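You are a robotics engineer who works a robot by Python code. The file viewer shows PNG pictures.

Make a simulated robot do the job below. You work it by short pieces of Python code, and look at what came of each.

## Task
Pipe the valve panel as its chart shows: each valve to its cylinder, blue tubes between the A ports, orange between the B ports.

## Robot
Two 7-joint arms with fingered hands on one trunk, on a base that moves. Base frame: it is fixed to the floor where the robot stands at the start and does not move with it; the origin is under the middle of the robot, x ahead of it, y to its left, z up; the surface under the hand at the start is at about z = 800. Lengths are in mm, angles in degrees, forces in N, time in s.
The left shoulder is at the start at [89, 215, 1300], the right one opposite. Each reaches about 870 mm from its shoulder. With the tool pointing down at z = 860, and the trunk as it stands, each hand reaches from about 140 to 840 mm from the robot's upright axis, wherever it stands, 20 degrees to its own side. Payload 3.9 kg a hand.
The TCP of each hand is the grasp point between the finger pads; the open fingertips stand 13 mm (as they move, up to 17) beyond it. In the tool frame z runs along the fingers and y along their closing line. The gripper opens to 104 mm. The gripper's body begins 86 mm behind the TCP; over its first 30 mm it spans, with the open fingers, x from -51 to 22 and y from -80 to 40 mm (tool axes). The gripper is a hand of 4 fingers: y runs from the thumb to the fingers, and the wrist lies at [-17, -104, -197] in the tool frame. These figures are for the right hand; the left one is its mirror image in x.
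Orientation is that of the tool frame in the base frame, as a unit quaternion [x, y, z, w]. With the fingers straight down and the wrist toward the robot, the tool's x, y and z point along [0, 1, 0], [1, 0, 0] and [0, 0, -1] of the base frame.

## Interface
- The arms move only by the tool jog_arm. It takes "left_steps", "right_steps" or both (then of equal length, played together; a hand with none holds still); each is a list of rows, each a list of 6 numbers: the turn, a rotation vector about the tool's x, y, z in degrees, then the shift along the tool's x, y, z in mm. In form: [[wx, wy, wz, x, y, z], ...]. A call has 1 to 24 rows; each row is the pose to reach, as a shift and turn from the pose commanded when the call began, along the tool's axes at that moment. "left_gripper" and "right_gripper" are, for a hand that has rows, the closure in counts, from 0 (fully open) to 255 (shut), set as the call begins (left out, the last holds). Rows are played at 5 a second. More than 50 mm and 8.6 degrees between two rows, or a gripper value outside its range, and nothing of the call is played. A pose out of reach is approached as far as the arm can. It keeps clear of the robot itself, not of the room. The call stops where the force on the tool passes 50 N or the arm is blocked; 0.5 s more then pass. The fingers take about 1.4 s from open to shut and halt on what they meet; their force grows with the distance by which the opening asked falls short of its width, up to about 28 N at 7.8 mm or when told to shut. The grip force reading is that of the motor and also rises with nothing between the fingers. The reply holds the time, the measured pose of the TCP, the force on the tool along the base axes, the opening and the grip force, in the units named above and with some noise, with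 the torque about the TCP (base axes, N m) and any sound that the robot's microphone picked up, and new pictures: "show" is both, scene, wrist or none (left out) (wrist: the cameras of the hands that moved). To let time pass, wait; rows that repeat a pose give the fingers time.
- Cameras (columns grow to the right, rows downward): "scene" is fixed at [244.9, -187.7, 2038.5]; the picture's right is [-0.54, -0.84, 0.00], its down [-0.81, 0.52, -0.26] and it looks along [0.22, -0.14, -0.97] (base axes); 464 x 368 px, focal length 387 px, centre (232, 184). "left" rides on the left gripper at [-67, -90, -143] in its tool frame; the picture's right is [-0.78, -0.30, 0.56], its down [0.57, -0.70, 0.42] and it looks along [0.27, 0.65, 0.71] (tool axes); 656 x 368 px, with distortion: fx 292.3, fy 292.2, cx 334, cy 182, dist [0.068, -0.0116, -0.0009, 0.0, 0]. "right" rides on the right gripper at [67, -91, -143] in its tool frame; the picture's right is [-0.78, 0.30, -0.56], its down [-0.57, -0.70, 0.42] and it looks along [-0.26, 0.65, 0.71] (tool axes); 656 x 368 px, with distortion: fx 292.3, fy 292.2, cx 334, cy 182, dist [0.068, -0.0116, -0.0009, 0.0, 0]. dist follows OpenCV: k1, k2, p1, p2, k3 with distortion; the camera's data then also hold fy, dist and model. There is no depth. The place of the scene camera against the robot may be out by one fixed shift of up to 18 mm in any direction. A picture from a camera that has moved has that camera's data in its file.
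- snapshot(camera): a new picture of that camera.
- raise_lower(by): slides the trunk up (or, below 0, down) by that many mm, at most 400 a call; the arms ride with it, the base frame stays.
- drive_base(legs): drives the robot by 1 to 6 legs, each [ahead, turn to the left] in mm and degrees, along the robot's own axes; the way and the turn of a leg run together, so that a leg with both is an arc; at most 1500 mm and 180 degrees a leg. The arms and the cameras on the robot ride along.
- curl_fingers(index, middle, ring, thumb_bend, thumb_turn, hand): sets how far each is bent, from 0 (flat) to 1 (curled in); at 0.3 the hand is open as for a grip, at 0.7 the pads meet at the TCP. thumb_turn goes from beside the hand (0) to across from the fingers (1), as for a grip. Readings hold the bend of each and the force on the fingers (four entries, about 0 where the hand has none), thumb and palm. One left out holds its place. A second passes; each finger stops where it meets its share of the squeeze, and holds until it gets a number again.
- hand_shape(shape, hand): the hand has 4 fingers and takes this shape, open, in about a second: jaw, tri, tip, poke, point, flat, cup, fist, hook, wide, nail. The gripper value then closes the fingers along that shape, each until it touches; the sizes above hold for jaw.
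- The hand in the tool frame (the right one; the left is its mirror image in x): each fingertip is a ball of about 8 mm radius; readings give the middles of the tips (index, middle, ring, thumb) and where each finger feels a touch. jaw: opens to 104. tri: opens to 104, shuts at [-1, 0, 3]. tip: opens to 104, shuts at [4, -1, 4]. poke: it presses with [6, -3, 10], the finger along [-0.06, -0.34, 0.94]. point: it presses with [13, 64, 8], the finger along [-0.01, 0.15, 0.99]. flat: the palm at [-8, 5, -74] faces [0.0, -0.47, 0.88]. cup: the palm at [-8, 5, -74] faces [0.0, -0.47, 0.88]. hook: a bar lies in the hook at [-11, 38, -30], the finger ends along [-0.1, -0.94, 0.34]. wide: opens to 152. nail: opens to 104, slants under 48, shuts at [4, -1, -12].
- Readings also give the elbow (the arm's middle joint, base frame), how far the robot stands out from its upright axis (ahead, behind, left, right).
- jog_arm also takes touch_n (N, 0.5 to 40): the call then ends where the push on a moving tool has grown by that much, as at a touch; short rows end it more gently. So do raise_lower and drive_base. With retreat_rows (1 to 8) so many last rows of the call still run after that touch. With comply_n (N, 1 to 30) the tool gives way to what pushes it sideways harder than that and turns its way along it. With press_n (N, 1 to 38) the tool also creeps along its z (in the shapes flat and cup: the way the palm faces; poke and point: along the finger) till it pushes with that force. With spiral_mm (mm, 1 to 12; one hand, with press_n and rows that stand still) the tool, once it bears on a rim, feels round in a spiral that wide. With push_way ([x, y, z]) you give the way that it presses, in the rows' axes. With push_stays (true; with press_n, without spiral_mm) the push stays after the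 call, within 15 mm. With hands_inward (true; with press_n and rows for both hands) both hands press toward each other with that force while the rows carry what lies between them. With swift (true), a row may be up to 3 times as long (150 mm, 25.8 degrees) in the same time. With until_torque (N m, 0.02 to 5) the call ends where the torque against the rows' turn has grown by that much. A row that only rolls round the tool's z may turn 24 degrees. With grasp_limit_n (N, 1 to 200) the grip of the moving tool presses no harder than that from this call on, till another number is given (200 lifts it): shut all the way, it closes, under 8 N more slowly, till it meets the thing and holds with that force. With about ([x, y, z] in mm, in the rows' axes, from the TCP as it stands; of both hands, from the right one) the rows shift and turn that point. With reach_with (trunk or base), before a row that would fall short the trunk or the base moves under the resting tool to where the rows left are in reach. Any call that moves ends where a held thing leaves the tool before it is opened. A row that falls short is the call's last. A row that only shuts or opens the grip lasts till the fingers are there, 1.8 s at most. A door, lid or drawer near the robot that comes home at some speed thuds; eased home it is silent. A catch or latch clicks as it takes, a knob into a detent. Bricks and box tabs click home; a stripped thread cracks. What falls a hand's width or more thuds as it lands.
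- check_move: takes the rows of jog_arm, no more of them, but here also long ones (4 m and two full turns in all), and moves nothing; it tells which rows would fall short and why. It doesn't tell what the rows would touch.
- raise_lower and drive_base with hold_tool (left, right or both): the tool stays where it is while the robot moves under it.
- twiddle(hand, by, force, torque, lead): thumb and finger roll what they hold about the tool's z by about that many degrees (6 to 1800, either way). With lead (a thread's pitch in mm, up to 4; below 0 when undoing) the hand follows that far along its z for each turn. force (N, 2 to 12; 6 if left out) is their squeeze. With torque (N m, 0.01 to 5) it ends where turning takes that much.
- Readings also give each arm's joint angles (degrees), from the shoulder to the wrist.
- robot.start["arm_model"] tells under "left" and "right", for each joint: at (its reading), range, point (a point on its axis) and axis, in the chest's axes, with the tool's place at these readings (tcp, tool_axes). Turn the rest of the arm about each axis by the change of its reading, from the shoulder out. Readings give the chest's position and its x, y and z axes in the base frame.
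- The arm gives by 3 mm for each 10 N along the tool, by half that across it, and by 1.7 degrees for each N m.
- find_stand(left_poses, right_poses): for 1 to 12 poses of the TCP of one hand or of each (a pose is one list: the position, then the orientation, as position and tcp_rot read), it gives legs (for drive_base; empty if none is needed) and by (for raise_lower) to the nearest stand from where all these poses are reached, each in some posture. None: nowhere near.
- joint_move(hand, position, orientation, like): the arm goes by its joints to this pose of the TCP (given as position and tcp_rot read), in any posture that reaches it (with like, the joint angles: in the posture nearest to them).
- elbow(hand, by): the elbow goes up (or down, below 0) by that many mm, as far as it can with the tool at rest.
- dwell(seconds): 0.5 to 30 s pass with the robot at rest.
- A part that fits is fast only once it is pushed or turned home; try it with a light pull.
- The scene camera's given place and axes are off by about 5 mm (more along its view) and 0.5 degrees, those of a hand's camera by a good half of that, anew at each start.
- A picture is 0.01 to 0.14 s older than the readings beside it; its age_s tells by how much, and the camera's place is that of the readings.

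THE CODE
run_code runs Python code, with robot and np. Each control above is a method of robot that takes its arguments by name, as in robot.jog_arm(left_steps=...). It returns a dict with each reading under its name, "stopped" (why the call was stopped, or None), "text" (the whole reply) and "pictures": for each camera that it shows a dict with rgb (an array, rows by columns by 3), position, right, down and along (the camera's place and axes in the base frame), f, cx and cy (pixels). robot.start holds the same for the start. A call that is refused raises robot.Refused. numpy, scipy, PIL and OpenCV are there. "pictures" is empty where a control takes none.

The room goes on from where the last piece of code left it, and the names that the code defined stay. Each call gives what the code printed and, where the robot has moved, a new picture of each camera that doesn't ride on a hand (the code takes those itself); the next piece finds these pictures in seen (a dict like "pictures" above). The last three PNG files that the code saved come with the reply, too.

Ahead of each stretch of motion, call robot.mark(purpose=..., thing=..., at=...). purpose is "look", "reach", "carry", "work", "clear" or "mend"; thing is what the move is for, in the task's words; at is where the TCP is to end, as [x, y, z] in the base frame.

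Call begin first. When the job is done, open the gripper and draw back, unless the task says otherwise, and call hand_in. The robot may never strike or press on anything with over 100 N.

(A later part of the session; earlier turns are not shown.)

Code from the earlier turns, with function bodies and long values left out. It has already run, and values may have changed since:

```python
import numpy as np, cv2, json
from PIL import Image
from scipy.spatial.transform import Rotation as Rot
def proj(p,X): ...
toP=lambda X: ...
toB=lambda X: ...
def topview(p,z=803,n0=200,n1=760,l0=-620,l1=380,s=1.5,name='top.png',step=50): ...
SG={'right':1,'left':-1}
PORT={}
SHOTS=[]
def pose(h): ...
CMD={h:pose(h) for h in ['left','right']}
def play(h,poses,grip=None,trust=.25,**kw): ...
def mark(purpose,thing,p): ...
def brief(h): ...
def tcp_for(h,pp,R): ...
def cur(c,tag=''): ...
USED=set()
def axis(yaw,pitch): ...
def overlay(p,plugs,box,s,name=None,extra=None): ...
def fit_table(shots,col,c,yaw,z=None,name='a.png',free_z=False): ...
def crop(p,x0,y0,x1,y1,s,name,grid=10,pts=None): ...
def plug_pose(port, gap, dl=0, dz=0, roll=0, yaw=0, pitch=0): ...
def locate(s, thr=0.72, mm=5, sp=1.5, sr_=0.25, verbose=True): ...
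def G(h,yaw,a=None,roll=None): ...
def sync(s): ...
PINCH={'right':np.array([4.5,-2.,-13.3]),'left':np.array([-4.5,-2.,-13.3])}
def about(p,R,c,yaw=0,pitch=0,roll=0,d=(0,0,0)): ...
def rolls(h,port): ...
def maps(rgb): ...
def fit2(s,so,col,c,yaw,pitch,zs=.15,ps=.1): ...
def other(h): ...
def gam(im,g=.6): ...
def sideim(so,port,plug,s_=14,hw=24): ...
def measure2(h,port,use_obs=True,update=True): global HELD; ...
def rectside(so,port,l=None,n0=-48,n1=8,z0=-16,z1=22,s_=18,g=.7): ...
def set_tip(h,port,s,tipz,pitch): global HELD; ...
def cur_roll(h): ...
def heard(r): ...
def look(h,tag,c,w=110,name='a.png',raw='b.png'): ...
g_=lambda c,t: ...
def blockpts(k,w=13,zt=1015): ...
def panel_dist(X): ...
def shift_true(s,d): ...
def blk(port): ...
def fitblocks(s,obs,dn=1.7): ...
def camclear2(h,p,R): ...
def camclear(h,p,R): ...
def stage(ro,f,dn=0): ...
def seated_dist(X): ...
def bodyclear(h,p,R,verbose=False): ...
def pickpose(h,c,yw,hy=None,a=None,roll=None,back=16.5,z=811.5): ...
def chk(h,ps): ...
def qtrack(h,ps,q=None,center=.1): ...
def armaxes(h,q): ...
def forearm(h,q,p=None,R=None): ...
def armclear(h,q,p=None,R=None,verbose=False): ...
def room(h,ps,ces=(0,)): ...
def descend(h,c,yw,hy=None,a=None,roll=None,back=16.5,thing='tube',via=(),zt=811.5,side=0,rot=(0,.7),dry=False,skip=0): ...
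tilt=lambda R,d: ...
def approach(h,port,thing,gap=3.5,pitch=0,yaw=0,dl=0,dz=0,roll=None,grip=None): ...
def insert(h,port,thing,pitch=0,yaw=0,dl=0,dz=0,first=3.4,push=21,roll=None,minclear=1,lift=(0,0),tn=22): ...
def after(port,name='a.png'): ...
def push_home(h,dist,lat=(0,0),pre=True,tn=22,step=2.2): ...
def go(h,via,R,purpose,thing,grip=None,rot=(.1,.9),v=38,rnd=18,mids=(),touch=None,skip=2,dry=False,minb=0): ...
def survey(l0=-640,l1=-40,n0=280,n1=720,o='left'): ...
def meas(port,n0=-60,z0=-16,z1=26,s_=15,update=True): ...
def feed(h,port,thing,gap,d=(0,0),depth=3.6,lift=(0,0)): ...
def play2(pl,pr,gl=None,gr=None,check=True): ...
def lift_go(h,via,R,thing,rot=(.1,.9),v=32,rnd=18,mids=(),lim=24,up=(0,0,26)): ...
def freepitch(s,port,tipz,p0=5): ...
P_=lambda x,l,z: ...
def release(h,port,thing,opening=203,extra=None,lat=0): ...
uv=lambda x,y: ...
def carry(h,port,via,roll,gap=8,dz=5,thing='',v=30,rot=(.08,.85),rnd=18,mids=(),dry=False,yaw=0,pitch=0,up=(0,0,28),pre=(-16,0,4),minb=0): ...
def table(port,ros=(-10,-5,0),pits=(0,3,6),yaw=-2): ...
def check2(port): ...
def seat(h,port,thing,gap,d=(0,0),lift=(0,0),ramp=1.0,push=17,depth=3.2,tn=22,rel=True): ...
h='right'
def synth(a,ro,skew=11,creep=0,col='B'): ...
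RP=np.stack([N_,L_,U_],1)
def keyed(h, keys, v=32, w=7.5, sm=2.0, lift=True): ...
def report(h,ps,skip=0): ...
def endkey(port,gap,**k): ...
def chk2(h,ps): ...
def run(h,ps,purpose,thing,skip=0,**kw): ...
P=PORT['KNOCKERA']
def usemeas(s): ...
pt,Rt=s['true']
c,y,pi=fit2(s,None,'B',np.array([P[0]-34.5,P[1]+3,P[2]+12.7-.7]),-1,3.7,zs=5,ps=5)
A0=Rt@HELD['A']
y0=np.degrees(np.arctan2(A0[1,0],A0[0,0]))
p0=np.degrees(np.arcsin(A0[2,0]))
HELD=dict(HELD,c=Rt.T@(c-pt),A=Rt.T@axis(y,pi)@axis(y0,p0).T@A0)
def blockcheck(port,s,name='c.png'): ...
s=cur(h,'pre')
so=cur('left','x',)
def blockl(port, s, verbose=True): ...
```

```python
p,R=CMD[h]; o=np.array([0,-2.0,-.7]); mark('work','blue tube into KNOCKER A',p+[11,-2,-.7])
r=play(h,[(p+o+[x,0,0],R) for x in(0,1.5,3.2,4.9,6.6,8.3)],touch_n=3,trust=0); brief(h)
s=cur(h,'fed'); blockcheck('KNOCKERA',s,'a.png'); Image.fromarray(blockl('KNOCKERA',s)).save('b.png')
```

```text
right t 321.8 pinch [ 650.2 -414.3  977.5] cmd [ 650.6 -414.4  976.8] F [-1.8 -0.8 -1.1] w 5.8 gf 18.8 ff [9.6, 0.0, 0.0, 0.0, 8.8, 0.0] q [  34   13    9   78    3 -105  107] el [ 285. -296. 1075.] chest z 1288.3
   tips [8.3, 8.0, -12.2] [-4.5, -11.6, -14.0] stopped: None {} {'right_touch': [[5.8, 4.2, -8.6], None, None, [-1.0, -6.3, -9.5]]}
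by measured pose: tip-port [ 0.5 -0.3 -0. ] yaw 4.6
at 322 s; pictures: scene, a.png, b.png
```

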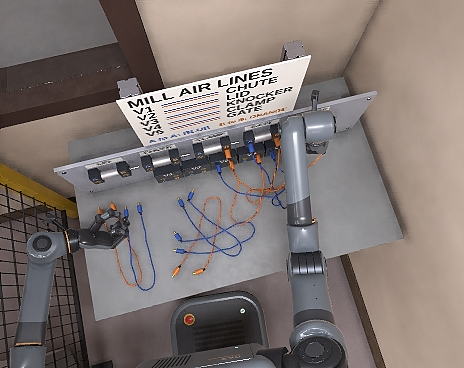

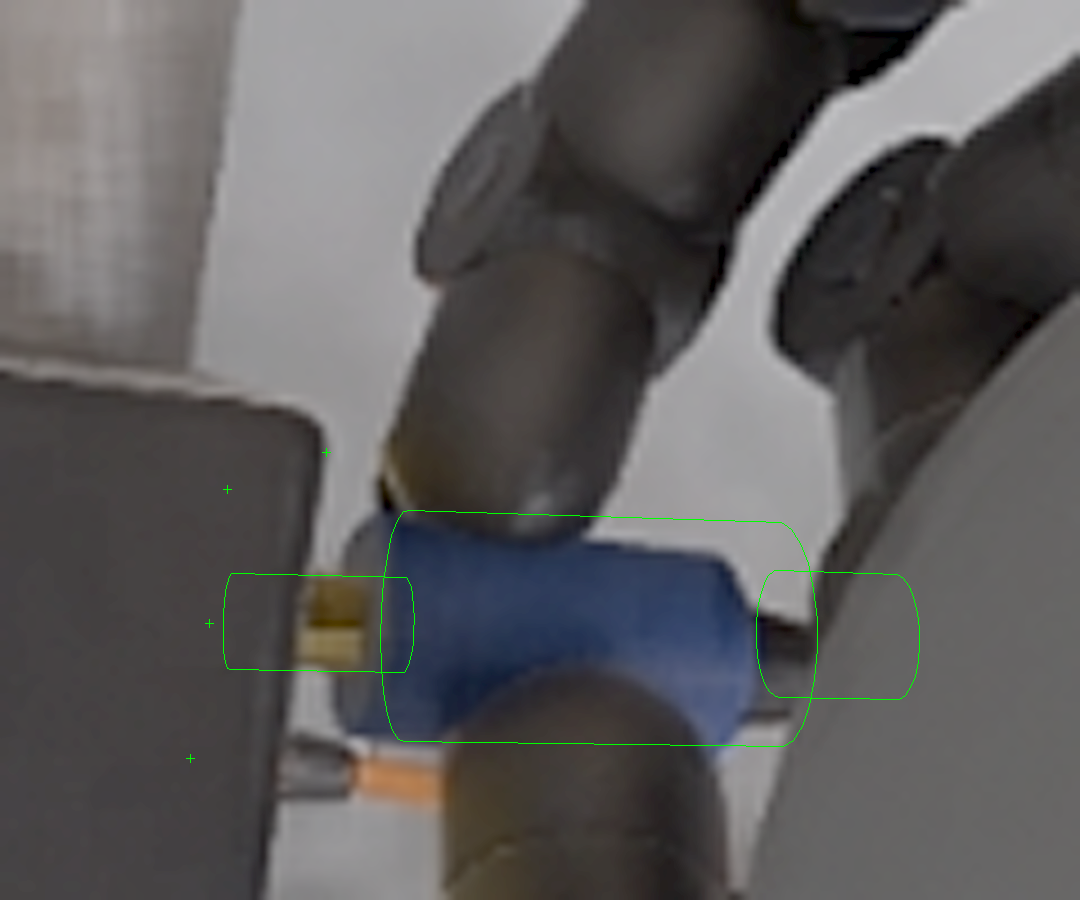

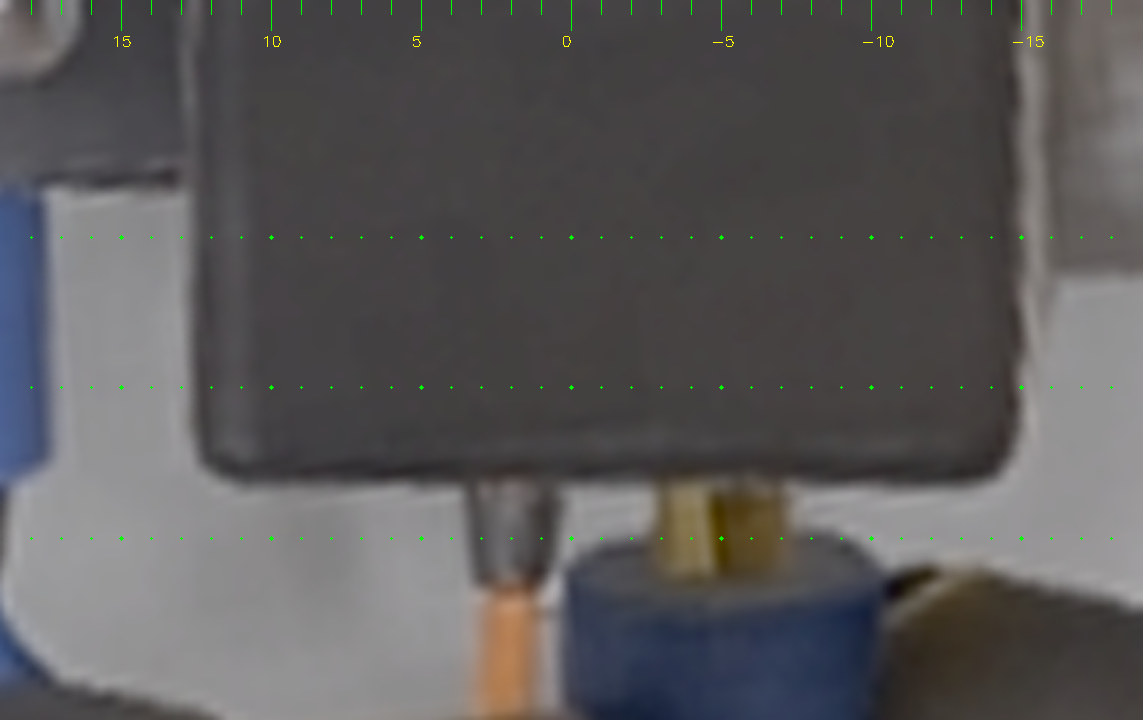

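```python
p,R=CMD[h]
r=play(h,[(p+[x,min(1,x/3)*.9,min(1,x/3)*.6],R) for x in(1.5,3,4.5,6,7.5)],touch_n=6,trust=0); brief(h); print(heard(r))
def depthcheck(port,name='a.png'):
    s=cur(h,'fed'); usemeas(s); P=PORT[port]; X=np.vstack([P+[1.7-k,l,0] for k in(0,2,4,6,8,10) for l in(-8.2,8.2)]+[P+[1.7,13.9,36.1],P+[1.7,-13.9,36.1]])
    u=int(proj(s['pk'],toB(P))[0]); Image.fromarray(gam(crop(s['p'],u-25,178,u+85,278,9,None,pts=proj(s['pk'],toB(X))))).save(name); return s
s=depthcheck('KNOCKERA')
```

```text
STOP/short: stopped in row 5 (right hand): the force on the tool changed by as much as was asked; the commanded pose now lies on the row's line, as far along as the tool got [-3.9 -1.4  0.6]
right t 323.4 pinch [ 654.1 -414.9  978. ] cmd [ 654.1 -414.9  978. ] F [-2.4 -2.8 -1.2] w 2.6 gf 24.2 ff [23.5, 0.0, 0.1, 0.1, 20.0, 0.1] q [  34   14    9   77    3 -105  108] el [ 291. -297. 1076.] chest z 1288.9
   tips [8.3, 8.0, -12.2] [-6.3, -10.2, -15.1] stopped: stopped in row 5 (right hand): the force on the tool changed by as much as was asked; the commanded pose now lies on the row's line, as far along as the tool got {'stopped in row 5 (right hand)': "the force on the tool changed by as much as was asked; the commanded pose now lies on the row's line, as far along as the tool got"} {'right_touch': [[3.9, 3.6, -7.9], None, None, [-2.1, -5.7, -8.0]]}
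None
at 323 s; pictures: scene, a.png
```

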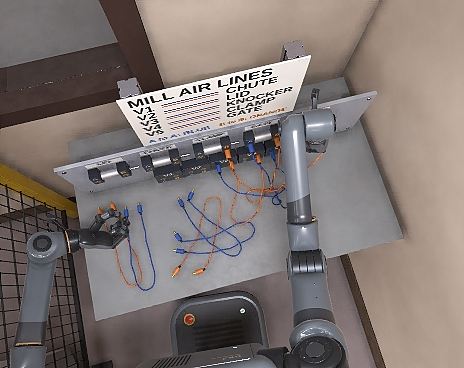

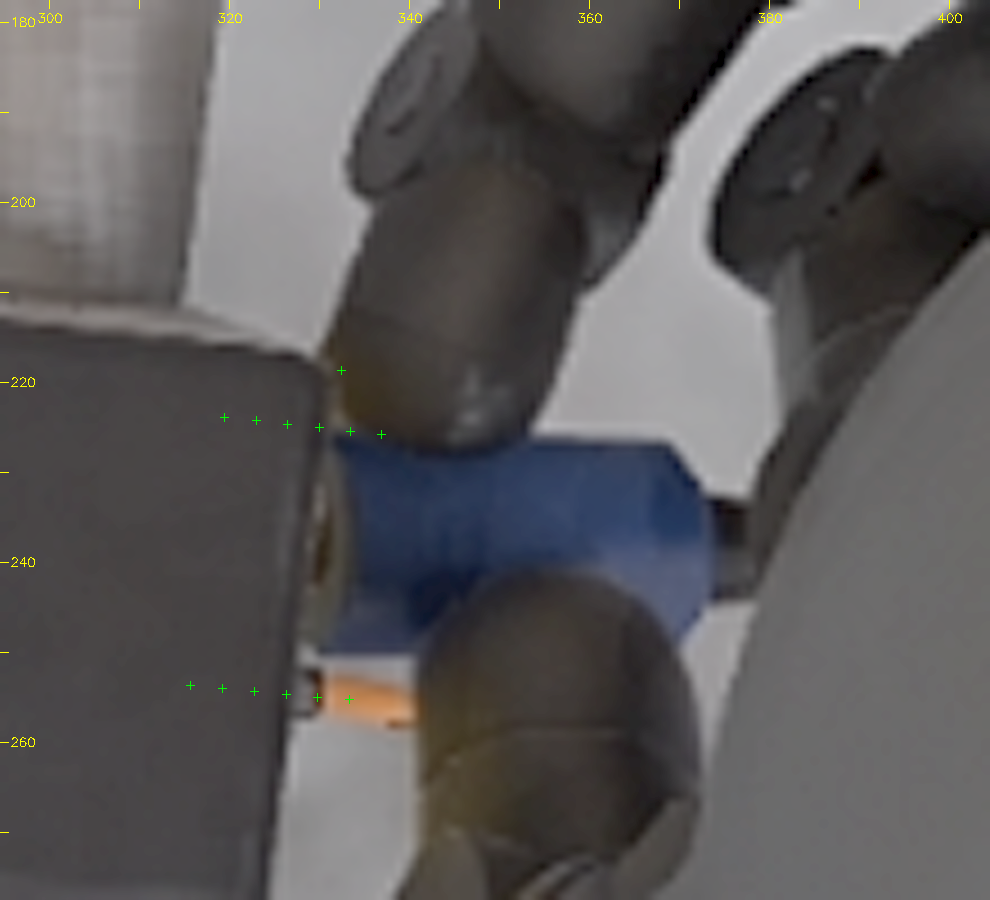

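```python
p,R=CMD[h]; M=PORT['KNOCKERA']+[2.5,0,0]
ps=[about(p,R,M,yaw=y,d=(x,0,0)) for y,x in((-3.5,0),(-7,0),(-7,1.5),(-7,3),(-7,4.5),(-7,6))]
print(chk(h,ps),[round(camclear(h,*x)) for x in ps])
r=play(h,ps,touch_n=8,trust=0); brief(h); print(heard(r))
s=depthcheck('KNOCKERA')
```

```text
every row is in reach [27, 29, 29, 29, 29, 29]
STOP/short: stopped in row 6 (right hand): the force on the tool changed by as much as was asked; the commanded pose now lies on the row's line, as far along as the tool got [-5.2  0.3  0.1]
right t 325.3 pinch [ 654.6 -412.9  978.1] cmd [ 654.6 -412.9  978.1] F [-5.  -2.2 -0.9] w 2.4 gf 23.6 ff [23.9, 0.0, 0.0, 0.1, 20.5, 0.1] q [  35   12   10   76    1 -106  114] el [ 291. -287. 1076.] chest z 1288.9
   tips [8.3, 8.0, -12.2] [-6.9, -10.2, -14.0] stopped: stopped in row 6 (right hand): the force on the tool changed by as much as was asked; the commanded pose now lies on the row's line, as far along as the tool got {'stopped in row 6 (right hand)': "the force on the tool changed by as much as was asked; the commanded pose now lies on the row's line, as far along as the tool got"} {'right_touch': [[3.8, 3.8, -8.0], None, None, [-3.2, -4.5, -8.0]]}
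None
at 325 s; pictures: scene, a.png
```

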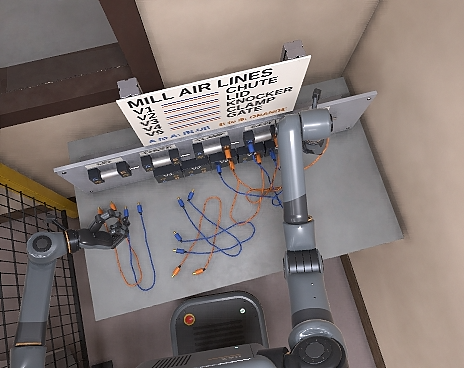

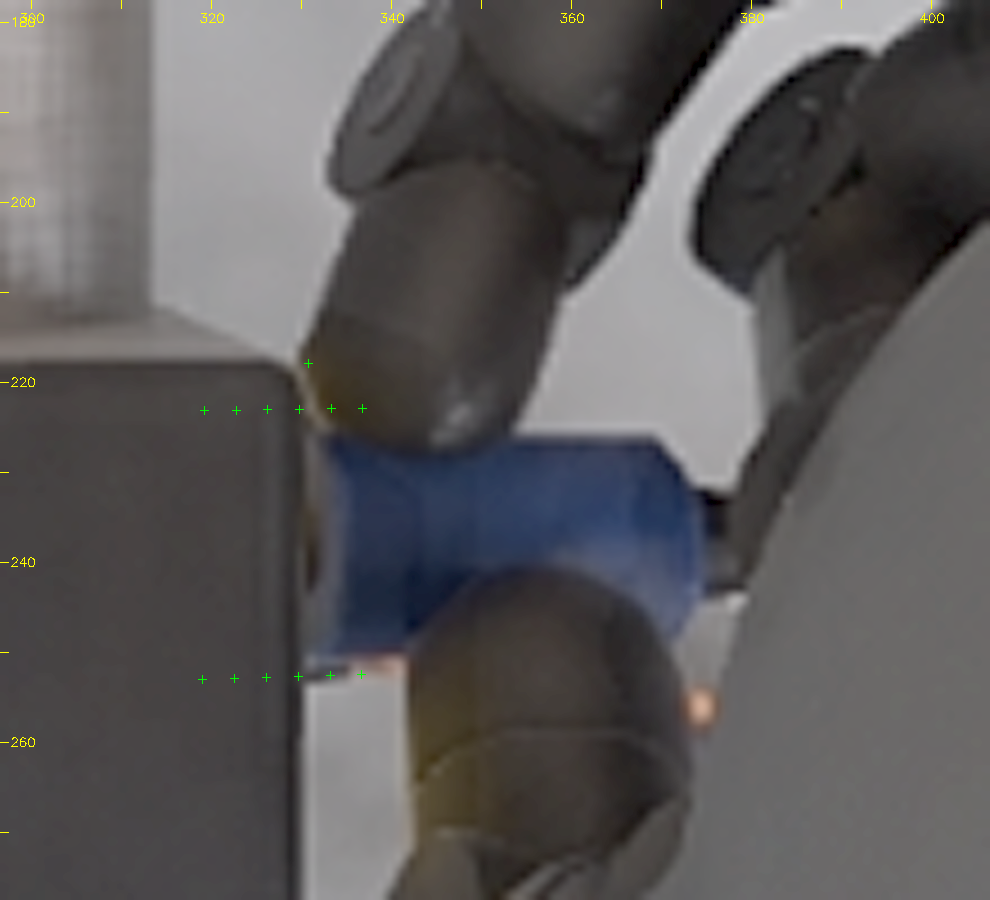

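```python
p,R=CMD[h]
ps=[(p+[x,0,.6],R) for x in(2.3,4.6,6.9,9.2,11.5,13.5,13.5)]
r=play(h,ps,touch_n=17,trust=0); 
if not r['stopped']: CMD[h]=ps[-1]
brief(h); print(heard(r),(pose(h)[0]-p).round(1))
s=depthcheck('KNOCKERA')
```

```text
STOP/short: None [-8.8  0.1  0.4]
right t 326.8 pinch [ 659.4 -412.8  979.1] cmd [ 668.1 -412.9  978.7] F [-19.8  -1.2  -1.9] w 2.3 gf 24.1 ff [33.8, 0.1, 0.1, 0.0, 23.0, 0.0] q [  37   12   10   73    1 -105  114] el [ 299. -289. 1084.] chest z 1288.2
   tips [8.3, 8.0, -12.2] [-6.9, -10.2, -14.0] stopped: None {} {'right_touch': [[5.7, 4.5, -7.5], None, None, [-3.8, -5.2, -9.2]]}
None [4.7 0.1 1. ]
at 327 s; pictures: scene, a.png
```

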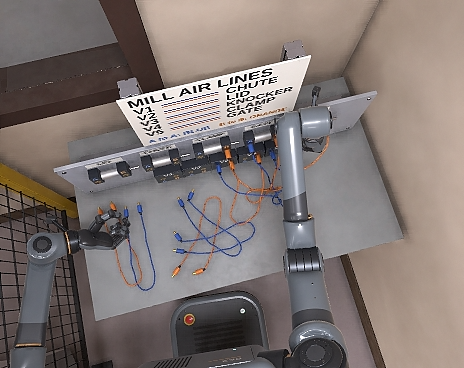

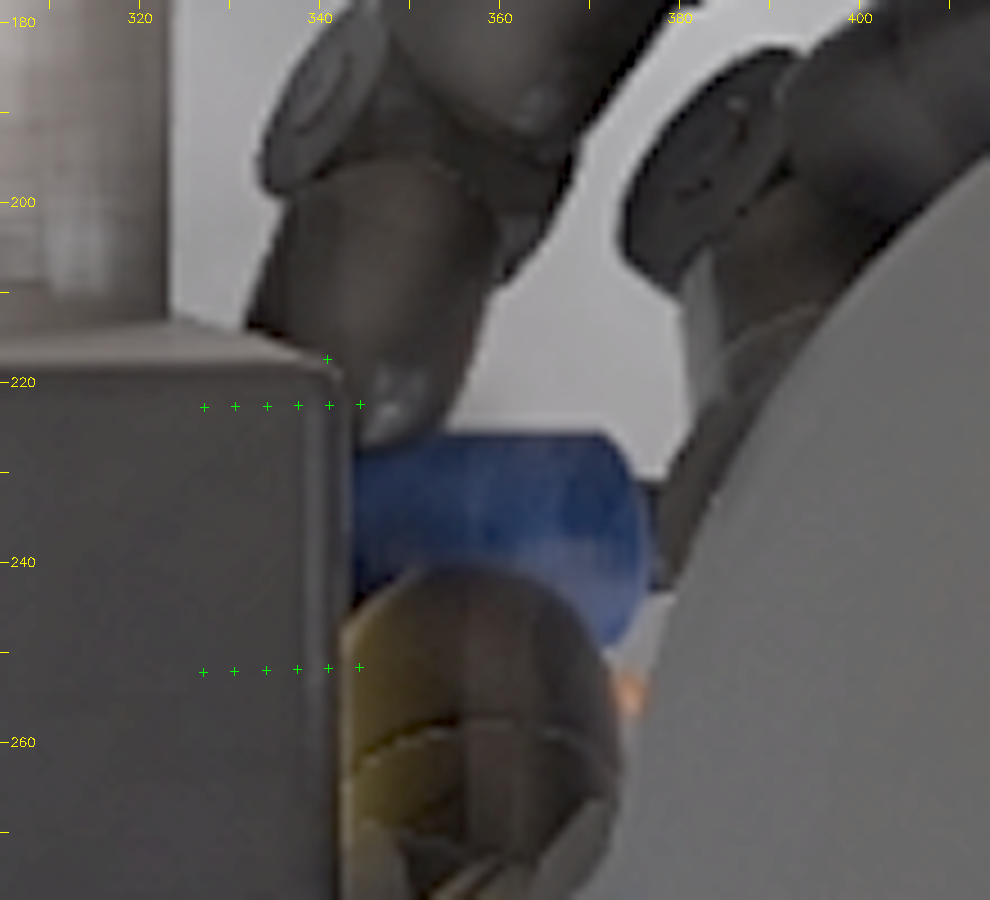

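```python
p,R=CMD[h]
mark('work','blue tube into KNOCKER A',p+[-19,0,0])
r=play(h,[(p+[x,0,-.3],R) for x in(-4,-7.5,-8.8)],trust=0); brief(h)
p,R=CMD[h]
r=play(h,[(p,R),(p,R),(p+[-2,0,0],R),(p+[-6,0,0],R),(p+[-10,0,0],R)],grip=208,trust=0); brief(h)
s=depthcheck('KNOCKERA')
```

```text
right t 327.9 pinch [ 658.7 -414.2  979.1] cmd [ 659.3 -412.9  978.4] F [-3.  -5.8 -1.3] w 2.3 gf 24.1 ff [28.1, 0.0, 0.0, 0.0, 24.4, 0.0] q [  36   12   10   76    1 -105  114] el [ 298. -287. 1077.] chest z 1288.8
   tips [8.3, 8.0, -12.2] [-5.9, -10.0, -14.1] stopped: None {} {'right_touch': [[5.2, 3.9, -8.3], None, None, [-3.3, -4.6, -10.0]]}
right t 331.0 pinch [ 650.4 -412.2  980.1] cmd [ 649.3 -412.9  978.4] F [-0.2 -1.2 -0.1] w 20.2 gf 0.1 ff [0.1, 0.0, 0.0, 0.0, 0.1, 0.0] q [  34   12    9   78    2 -106  114] el [ 285. -291. 1072.] chest z 1289.8
   tips [8.6, 16.8, -11.8] [1.2, -19.5, -13.0] stopped: None {} {}
at 331 s; pictures: scene, a.png
```

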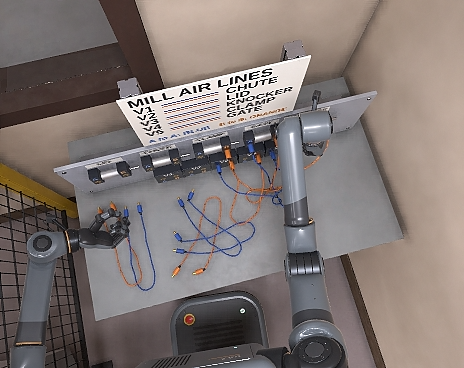

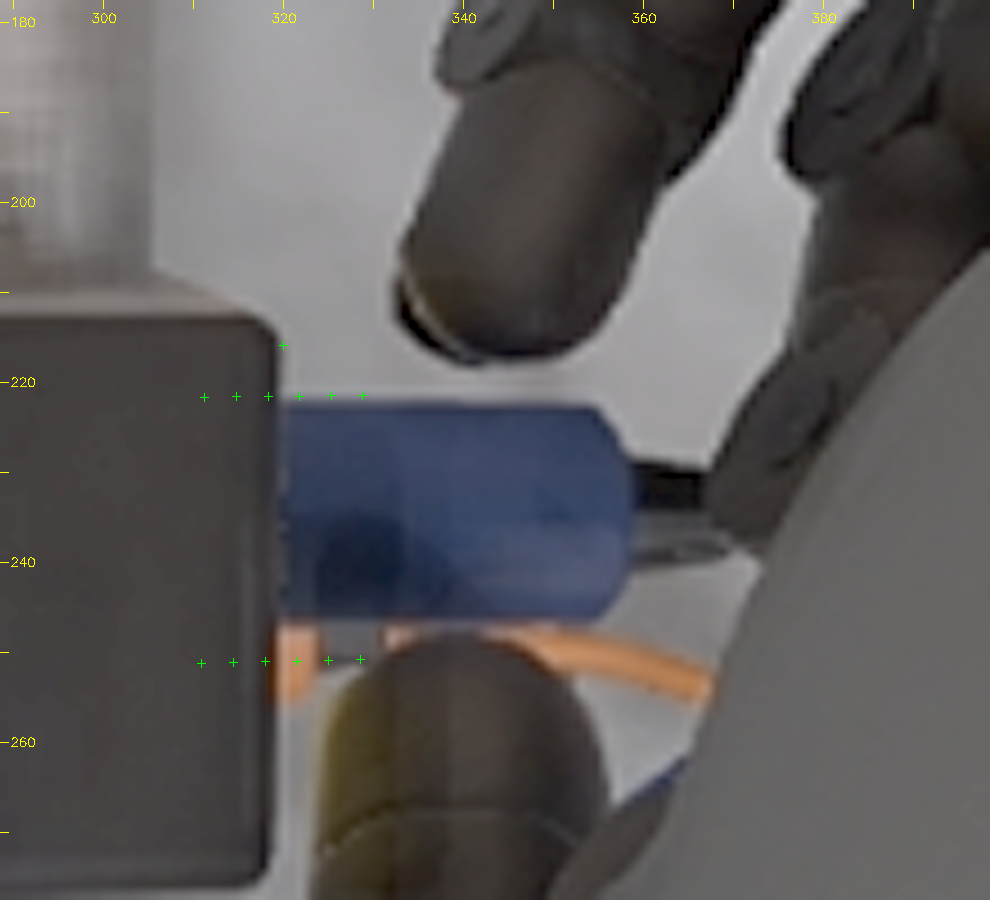

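```python
p,R=CMD[h]; p=p+[-.8,-.8,-.6]
r=play(h,[(p,R)],grip=255,grasp_limit_n=24,trust=0); brief(h)
ps=[(p+[x,0,0],R) for x in(2.2,4.4,6.6,8.8,11,12.5,12.5)]
r=play(h,ps,touch_n=21,trust=0)
if not r['stopped']: CMD[h]=ps[-1]
brief(h); hd=heard(r); print(hd,(pose(h)[0]-p).round(1))
if hd=='snap': print(release(h,'KNOCKERA','blue tube in KNOCKER A'))
s=depthcheck('KNOCKERA')
```

```text
right t 332.4 pinch [ 649.2 -412.2  978. ] cmd [ 648.5 -413.7  977.8] F [-1.  -0.9  0.7] w 8.4 gf 11.2 ff [8.2, 0.0, 0.0, 0.1, 7.4, 0.1] q [  34   12    9   78    2 -106  114] el [ 285. -289. 1074.] chest z 1289.8
   tips [8.3, 8.8, -11.5] [-0.3, -14.4, -13.6] stopped: None {} {'right_touch': [[3.3, 4.7, -7.8], None, None, [2.9, -9.4, -7.8]]}
right t 334.1 pinch [ 655.8 -411.5  978.9] cmd [ 661.  -413.7  977.8] F [-14.6  -1.4   1.1] w 6.2 gf 23.8 ff [21.5, 0.0, 0.0, 0.0, 18.8, 0.0] q [  35   13    9   76    2 -106  114] el [ 293. -289. 1082.] chest z 1289.4
   tips [7.9, 9.8, -12.5] [-2.8, -12.3, -14.2] stopped: None {'heard': 'snap'} {'right_touch': [[4.2, 4.9, -7.2], None, None, [1.4, -6.7, -8.1]]}
snap [7.2 2.2 1.1]
PULL [ 2.7 -1.8 -0.2] pinch [ 654.3 -412.   978. ]
True
at 336 s; pictures: scene, a.png
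```

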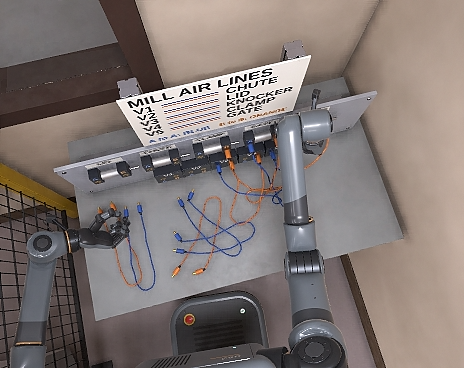

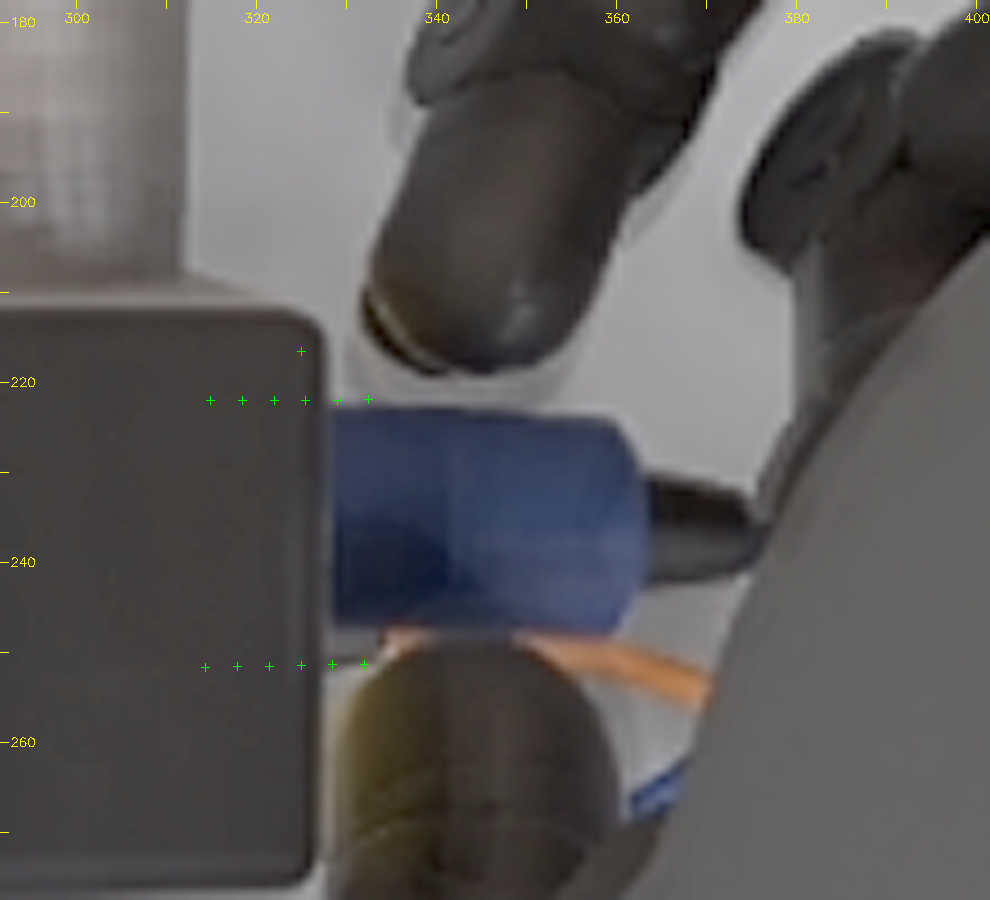

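```python
print(USED)
sc,so=survey(l0=-330,l1=130,n0=320,n1=720)
Image.fromarray(gam(topview(so['pk'],z=803,l0=-330,l1=130,n0=320,n1=720,s=2.2,name=None,step=50),.8)).save('c.png')
```

```text
{'KNOCKERB', 'GATEA', 'CLAMPB', 'V5B', 'V3B', 'GATEB', 'V3A', 'V4B', 'KNOCKERA', 'V5A'}
at 336 s; pictures: a.png, b.png, c.png
```

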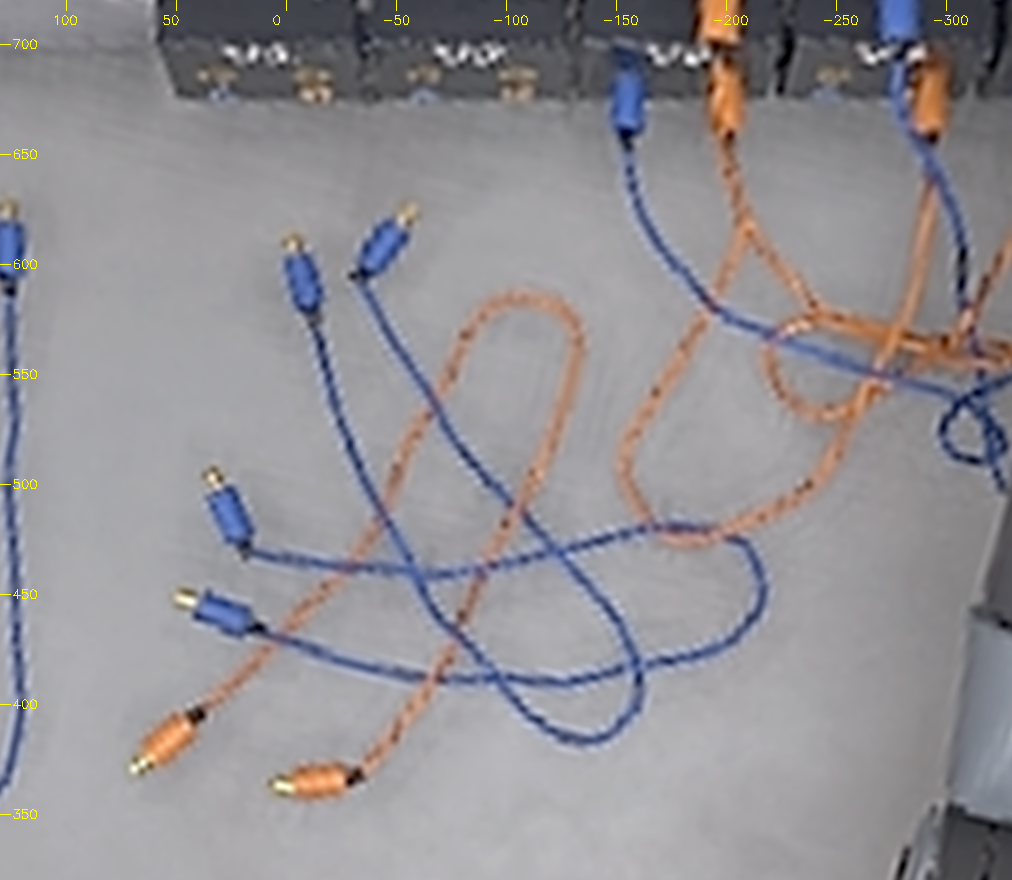

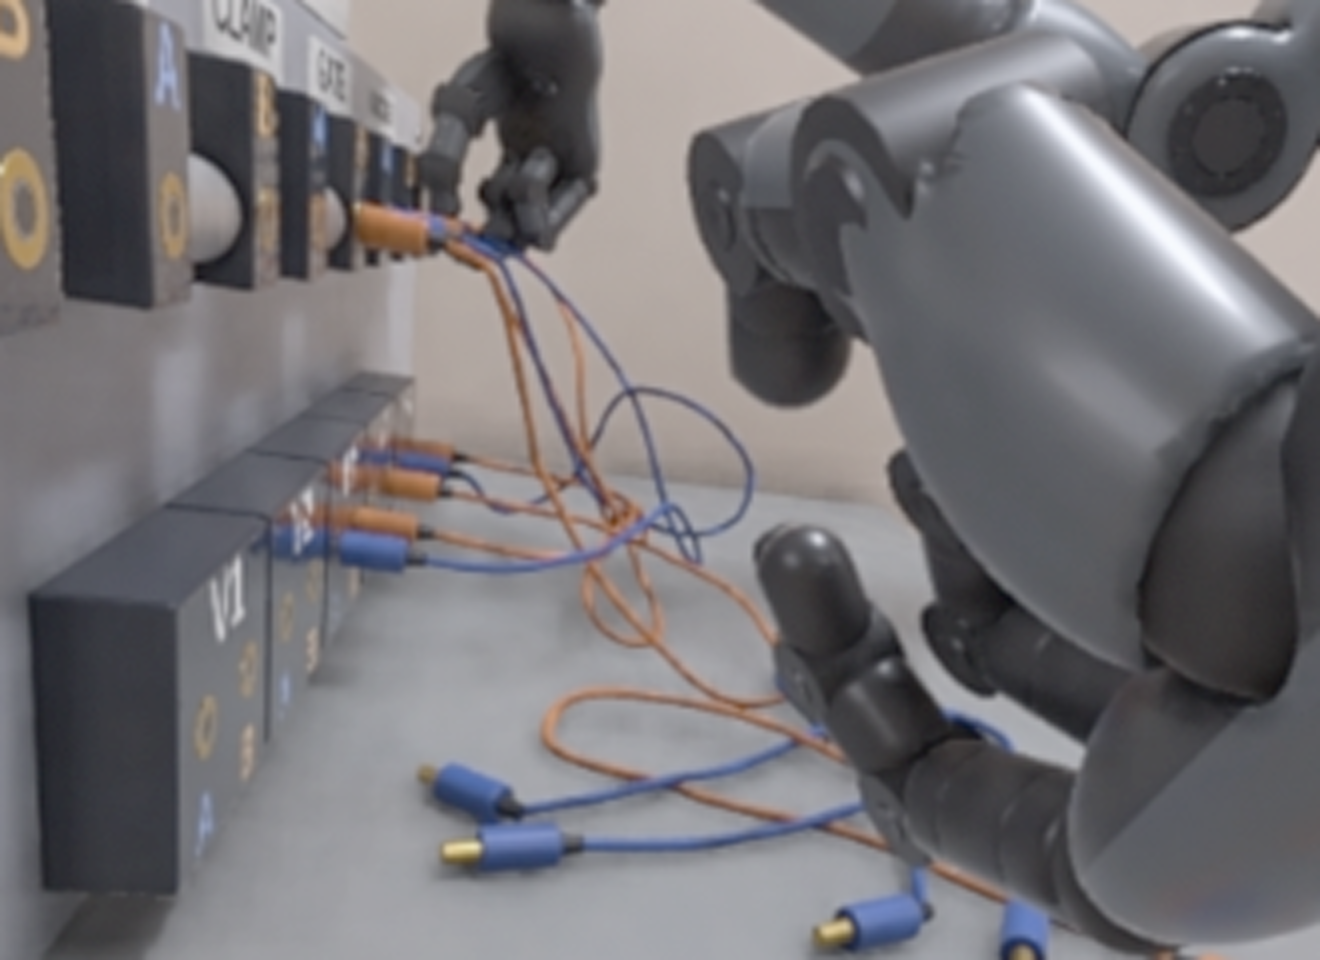

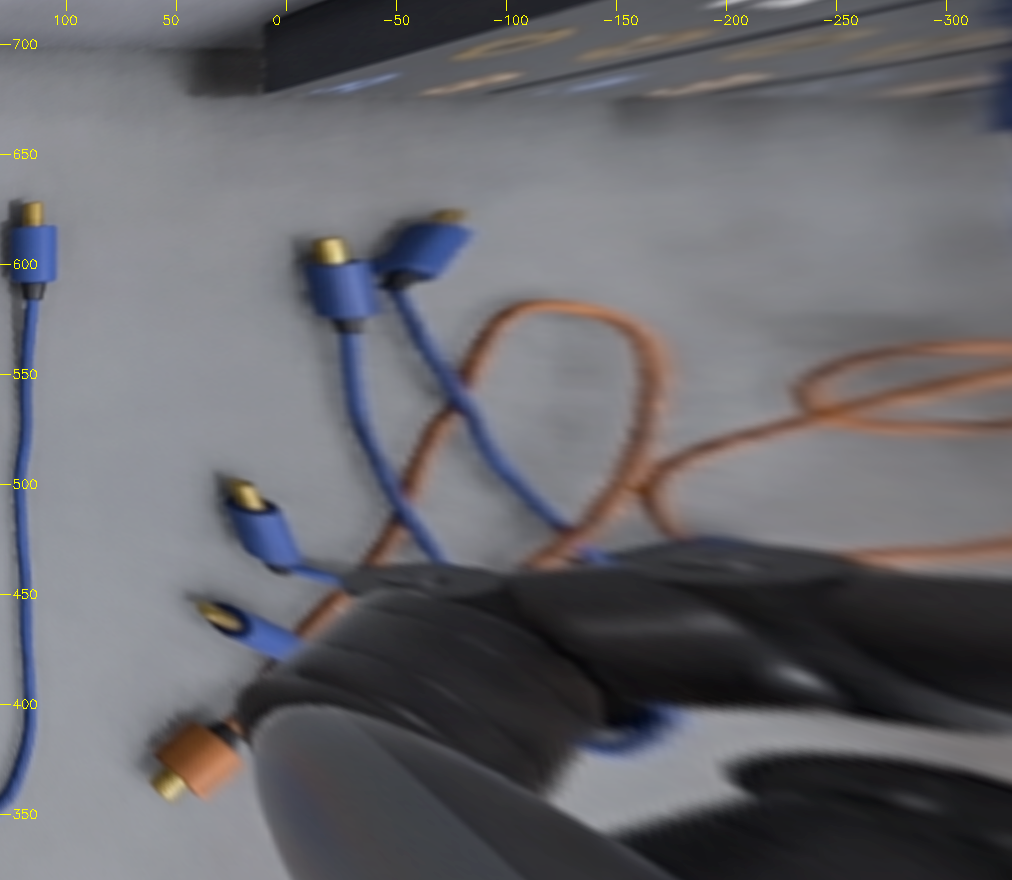

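```python
keepH=HELD
def synth(a,ro,skew=13,creep=0,col='B',back=18.5):
    R=G(h,-skew*SG[h],a,ro); g=np.array([-back,0,3.2]); p=tcp_for(h,g,R); Q=axis(0,creep)
    return dict(c=R.T@(g+Q@(-g)-p),A=R.T@Q,col=col)
for a,sk in((27,13),(27,18),(31,13)):
    HELD=synth(a,11,sk,5)
    for r_ in(-15,-10,-5,0,5,15,30,40):
        print(a,sk,r_,end=' '); bodyclear(h,*plug_pose('V4A',-15,roll=r_,yaw=-2),True)
HELD=synth(27,11,13,5)
for r_ in(-10,0,10,20): print('CLAMPA',r_,end=' '); bodyclear(h,*plug_pose('CLAMPA',-15,roll=r_,yaw=-2),True)
HELD=keepH
```

```text
27 13 -15 plugs thIP 1 | panel thIP 4 | bench thD 52 | cam-plugs 35 cam-panel -11 wrist [ 588. -111. 1008.]
27 13 -10 plugs palm2 2 | panel thIP 4 | bench thD 54 | cam-plugs 31 cam-panel -4 wrist [ 588. -124. 1019.]
27 13 -5 plugs palm2 2 | panel thIP 4 | bench rPIP 54 | cam-plugs 29 cam-panel 1 wrist [ 587. -139. 1029.]
27 13 0 plugs iPIP 3 | panel thIP 4 | bench rPIP 52 | cam-plugs 31 cam-panel -3 wrist [ 587. -154. 1038.]
27 13 5 plugs iPIP -0 | panel thIP 4 | bench rPIP 50 | cam-plugs 36 cam-panel 3 wrist [ 586. -170. 1046.]
27 13 15 plugs iPIP -6 | panel thIP 4 | bench rPIP 47 | cam-plugs 47 cam-panel 6 wrist [ 585. -204. 1056.]
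27 13 30 plugs iPIP -6 | panel thIP 4 | bench iPIP 41 | cam-plugs 42 cam-panel 7 wrist [ 583. -257. 1060.]
27 13 40 plugs iPIP -0 | panel thIP 5 | bench iPIP 32 | cam-plugs 39 cam-panel 7 wrist [ 582. -291. 1055.]
27 18 -15 plugs thIP 1 | panel thIP 2 | bench thD 52 | cam-plugs 36 cam-panel -12 wrist [ 597. -104. 1006.]
27 18 -10 plugs palm2 -1 | panel thIP 2 | bench thD 54 | cam-plugs 31 cam-panel -4 wrist [ 596. -118. 1018.]
27 18 -5 plugs palm2 -1 | panel thIP 2 | bench rPIP 54 | cam-plugs 30 cam-panel -3 wrist [ 596. -132. 1028.]
27 18 0 plugs cuff 0 | panel thIP 2 | bench rPIP 52 | cam-plugs 32 cam-panel -3 wrist [ 595. -147. 1037.]
27 18 5 plugs iPIP 1 | panel thIP 2 | bench rPIP 51 | cam-plugs 37 cam-panel -2 wrist [ 595. -163. 1045.]
27 18 15 plugs iPIP -6 | panel thIP 2 | bench rPIP 48 | cam-plugs 48 cam-panel 0 wrist [ 593. -197. 1057.]
27 18 30 plugs iPIP -7 | panel thIP 2 | bench iPIP 42 | cam-plugs 42 cam-panel 1 wrist [ 592. -250. 1063.]
27 18 40 plugs iPIP -0 | panel thIP 2 | bench iPIP 34 | cam-plugs 39 cam-panel 2 wrist [ 590. -286. 1059.]
31 13 -15 plugs thIP 0 | panel thIP 5 | bench thD 52 | cam-plugs 36 cam-panel -12 wrist [ 578. -108. 1001.]
31 13 -10 plugs thIP 2 | panel thIP 5 | bench rPIP 52 | cam-plugs 30 cam-panel -5 wrist [ 577. -121. 1012.]
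31 13 -5 plugs thIP 4 | panel thIP 5 | bench rPIP 51 | cam-plugs 28 cam-panel 3 wrist [ 577. -135. 1023.]
31 13 0 plugs iPIP 3 | panel thIP 5 | bench rPIP 49 | cam-plugs 30 cam-panel -1 wrist [ 576. -150. 1032.]
31 13 5 plugs iPIP 0 | panel thIP 5 | bench rPIP 47 | cam-plugs 34 cam-panel 4 wrist [ 576. -165. 1039.]
31 13 15 plugs iPIP -6 | panel thIP 5 | bench rPIP 44 | cam-plugs 48 cam-panel 17 wrist [ 575. -198. 1051.]
31 13 30 plugs iPIP -6 | panel thIP 5 | bench rPIP 39 | cam-plugs 42 cam-panel 13 wrist [ 573. -250. 1056.]
31 13 40 plugs iPIP 1 | panel thIP 5 | bench iPIP 32 | cam-plugs 41 cam-panel 11 wrist [ 572. -284. 1053.]
CLAMPA -10 plugs iPIP 31 | panel thM 7 | bench thD 173 | cam-plugs 212 cam-panel 8 wrist [ 588.   15. 1139.]
CLAMPA 0 plugs iPIP 24 | panel thD 8 | bench rPIP 172 | cam-plugs 202 cam-panel 9 wrist [ 587.  -15. 1158.]
CLAMPA 10 plugs iPIP 19 | panel thD 7 | bench rPIP 168 | cam-plugs 190 cam-panel 11 wrist [ 586.  -48. 1171.]
CLAMPA 20 plugs iPIP 16 | panel thIP 7 | bench rPIP 165 | cam-plugs 178 cam-panel 12 wrist [ 584.  -82. 1178.]
at 336 s; pictures: none, as the robot has not moved
```

```python
so['pc']=so['pk']; sc['pc']=sc['p']
PL={}
for k,c,y in(('B2a',[600,-7],18),('B2b',[612,-50],-42),('B3a',[495,28],30),('B3b',[445,38],72)):
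    PL[k]=fit_table([so],'B',c,y,name=None); print(k,PL[k])
def reach(h,x,q0=None):
    ps=[x]; t=chk(h,ps); Q=qtrack(h,[x]*4,q=q0,center=0)[-1]; return t[:170],Q.round().astype(int),round(armclear(h,Q[:7],*x))
q0=np.array([20,-1,-36,73,-28,-92,145.])
for k,hys in(('B2b',(-53,-45,-38,-30)),('B2a',(8,)),('B3a',(18,)),('B3b',(60,))):
    for hy in hys:
        x=pickpose(h,*PL[k],hy,29,13); print(k,hy,*reach(h,x,q0),'wrist',(x[0]+x[1]@[-17,-104,-197]).round())
for a in(27,29,31):
    for ro in(10,13,16): print(a,ro,end=' '); bodyclear(h,*pickpose(h,*PL['B2a'],8,a,ro,z=810.8),True)
```

```text
B2a (array([600.1, -13.7, 807.7]), np.float64(16.825067722623377))
B2b (array([612.3, -57.9, 807.7]), np.float64(-42.05757313561478))
B3a (array([491.5,  22.7, 807.7]), np.float64(26.326539198334476))
B3b (array([441.5,  32.4, 807.7]), np.float64(65.53637125746793))
B2b -53 right hand would fall short: row 1, 2 (row 1: the arm would meet the robot's body; short by 116.0 mm and 12.0 degrees; the last pose is in reach with the trunk moved by - [ 57 -22 -60  11  27 -91 171 105] 33 wrist [587.  79. 981.]
B2b -45 right hand would fall short: row 1, 2 (row 1: the arm would meet the robot's body; short by 95.0 mm and 8.0 degrees; another posture of the arm reaches the last pose; wit [ 44 -22  -8  21 -38 -92 171 124] 51 wrist [570.  76. 981.]
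B2b -38 right hand would fall short: row 1, 2 (row 1: the arm would meet the robot's body; short by 73.0 mm and 6.0 degrees; another posture of the arm reaches the last pose; wit [ 37 -22 -16  30 -38 -92 171  89] 61 wrist [555.  71. 981.]
B2b -30 right hand would fall short: row 1, 2 (row 1: the arm would meet the robot's body; short by 47.0 mm and 3.0 degrees; another posture of the arm reaches the last pose; wit [ 30 -22 -25  39 -37 -91 171  33] 61 wrist [539.  64. 981.]
B2a 8 every row is in reach [ 15  -7 -48  68 -29 -81 146   0] 61 wrist [468.  31. 981.]
B3a 18 every row is in reach [ -1   0 -60  86 -36 -83 142   0] 61 wrist [354.  44. 981.]
B3b 60 every row is in reach [ -2  20 -63 104 -21 -62 108   0] 61 wrist [324. -43. 981.]
27 10 plugs iP 91 | panel wrist 53 | bench rPIP -2 | cam-plugs 226 cam-panel 82 wrist [472.  40. 980.]
27 13 plugs iP 90 | panel wrist 53 | bench rPIP -3 | cam-plugs 217 cam-panel 80 wrist [474.  31. 984.]
27 16 plugs iP 90 | panel wrist 53 | bench rPIP -5 | cam-plugs 208 cam-panel 79 wrist [475.  22. 987.]
29 10 plugs iP 92 | panel wrist 53 | bench rPIP -3 | cam-plugs 227 cam-panel 87 wrist [467.  40. 976.]
29 13 plugs iP 91 | panel wrist 53 | bench rPIP -5 | cam-plugs 218 cam-panel 86 wrist [468.  31. 980.]
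29 16 plugs iP 91 | panel wrist 53 | bench rPIP -6 | cam-plugs 209 cam-panel 85 wrist [470.  23. 983.]
31 10 plugs iP 93 | panel wrist 53 | bench rPIP -5 | cam-plugs 228 cam-panel 92 wrist [462.  40. 973.]
31 13 plugs iP 92 | panel wrist 53 | bench rPIP -6 | cam-plugs 219 cam-panel 91 wrist [463.  32. 976.]
31 16 plugs iP 91 | panel wrist 53 | bench rPIP -8 | cam-plugs 211 cam-panel 90 wrist [464.  23. 980.]
at 336 s; pictures: scene
```

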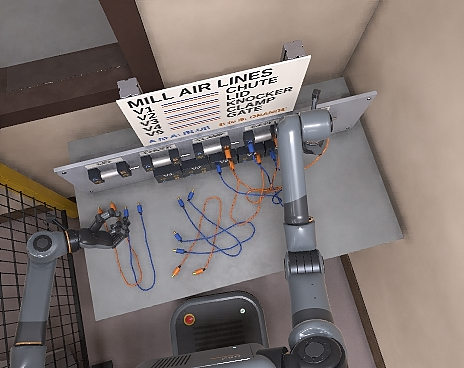

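```python
C=np.array([450,-80,803.]); cand=[]
for i,x in enumerate(SHOTS):
    p=x.get('pk',x.get('pc',x['p']))
    if x['cam']=='scene': continue
    d=toB(C)-p['position']; q=proj(p,toB(C))
    if d@p['along']>0 and 20<q[0]<636 and 10<q[1]<358: cand.append((i,x['cam'],x['tag'],int(np.linalg.norm(d)),q.round().astype(int).tolist()))
print([c for c in cand if c[1]=='right']); print([c for c in cand if c[1]=='left'][:8], len(SHOTS))
```

```text
[(2, 'right', 'start', 719, [37, 249]), (45, 'right', 'hover O4', 298, [44, 202]), (47, 'right', 'down', 252, [122, 99]), (48, 'right', 'down', 243, [143, 103]), (49, 'right', 'light', 223, [40, 111]), (50, 'right', 'tilted', 243, [142, 122]), (52, 'right', 'held', 243, [143, 122]), (62, 'right', 'hover O4a', 290, [51, 173]), (74, 'right', 'rolled', 530, [418, 320]), (77, 'right', 'pushed', 532, [421, 322]), (79, 'right', 'released', 531, [419, 320]), (109, 'right', 'down', 323, [445, 294]), (111, 'right', 'down2', 321, [450, 300])]
[(31, 'left', 'observer', 340, [269, 119]), (32, 'left', 'obs ', 340, [269, 119]), (33, 'left', 'obs ', 340, [269, 119]), (35, 'left', 'obs ', 340, [269, 119]), (37, 'left', 'obs ', 340, [269, 119]), (40, 'left', 'obs ', 340, [269, 119]), (44, 'left', 'obs ', 340, [269, 119]), (46, 'left', 'obs ', 340, [269, 119])] 215
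at 336 s; pictures: none, as the robot has not moved
```

```python
for i,nm in((31,'a.png'),(45,'b.png'),(109,'c.png')):
    x=SHOTS[i]; p=x.get('pk',x.get('pc',x['p']))
    Image.fromarray(gam(topview(p,z=803,l0=-260,l1=100,n0=330,n1=640,s=3,name=None,step=50),.7)).save(nm)
```

```text
at 336 s; pictures: a.png, b.png, c.png
```

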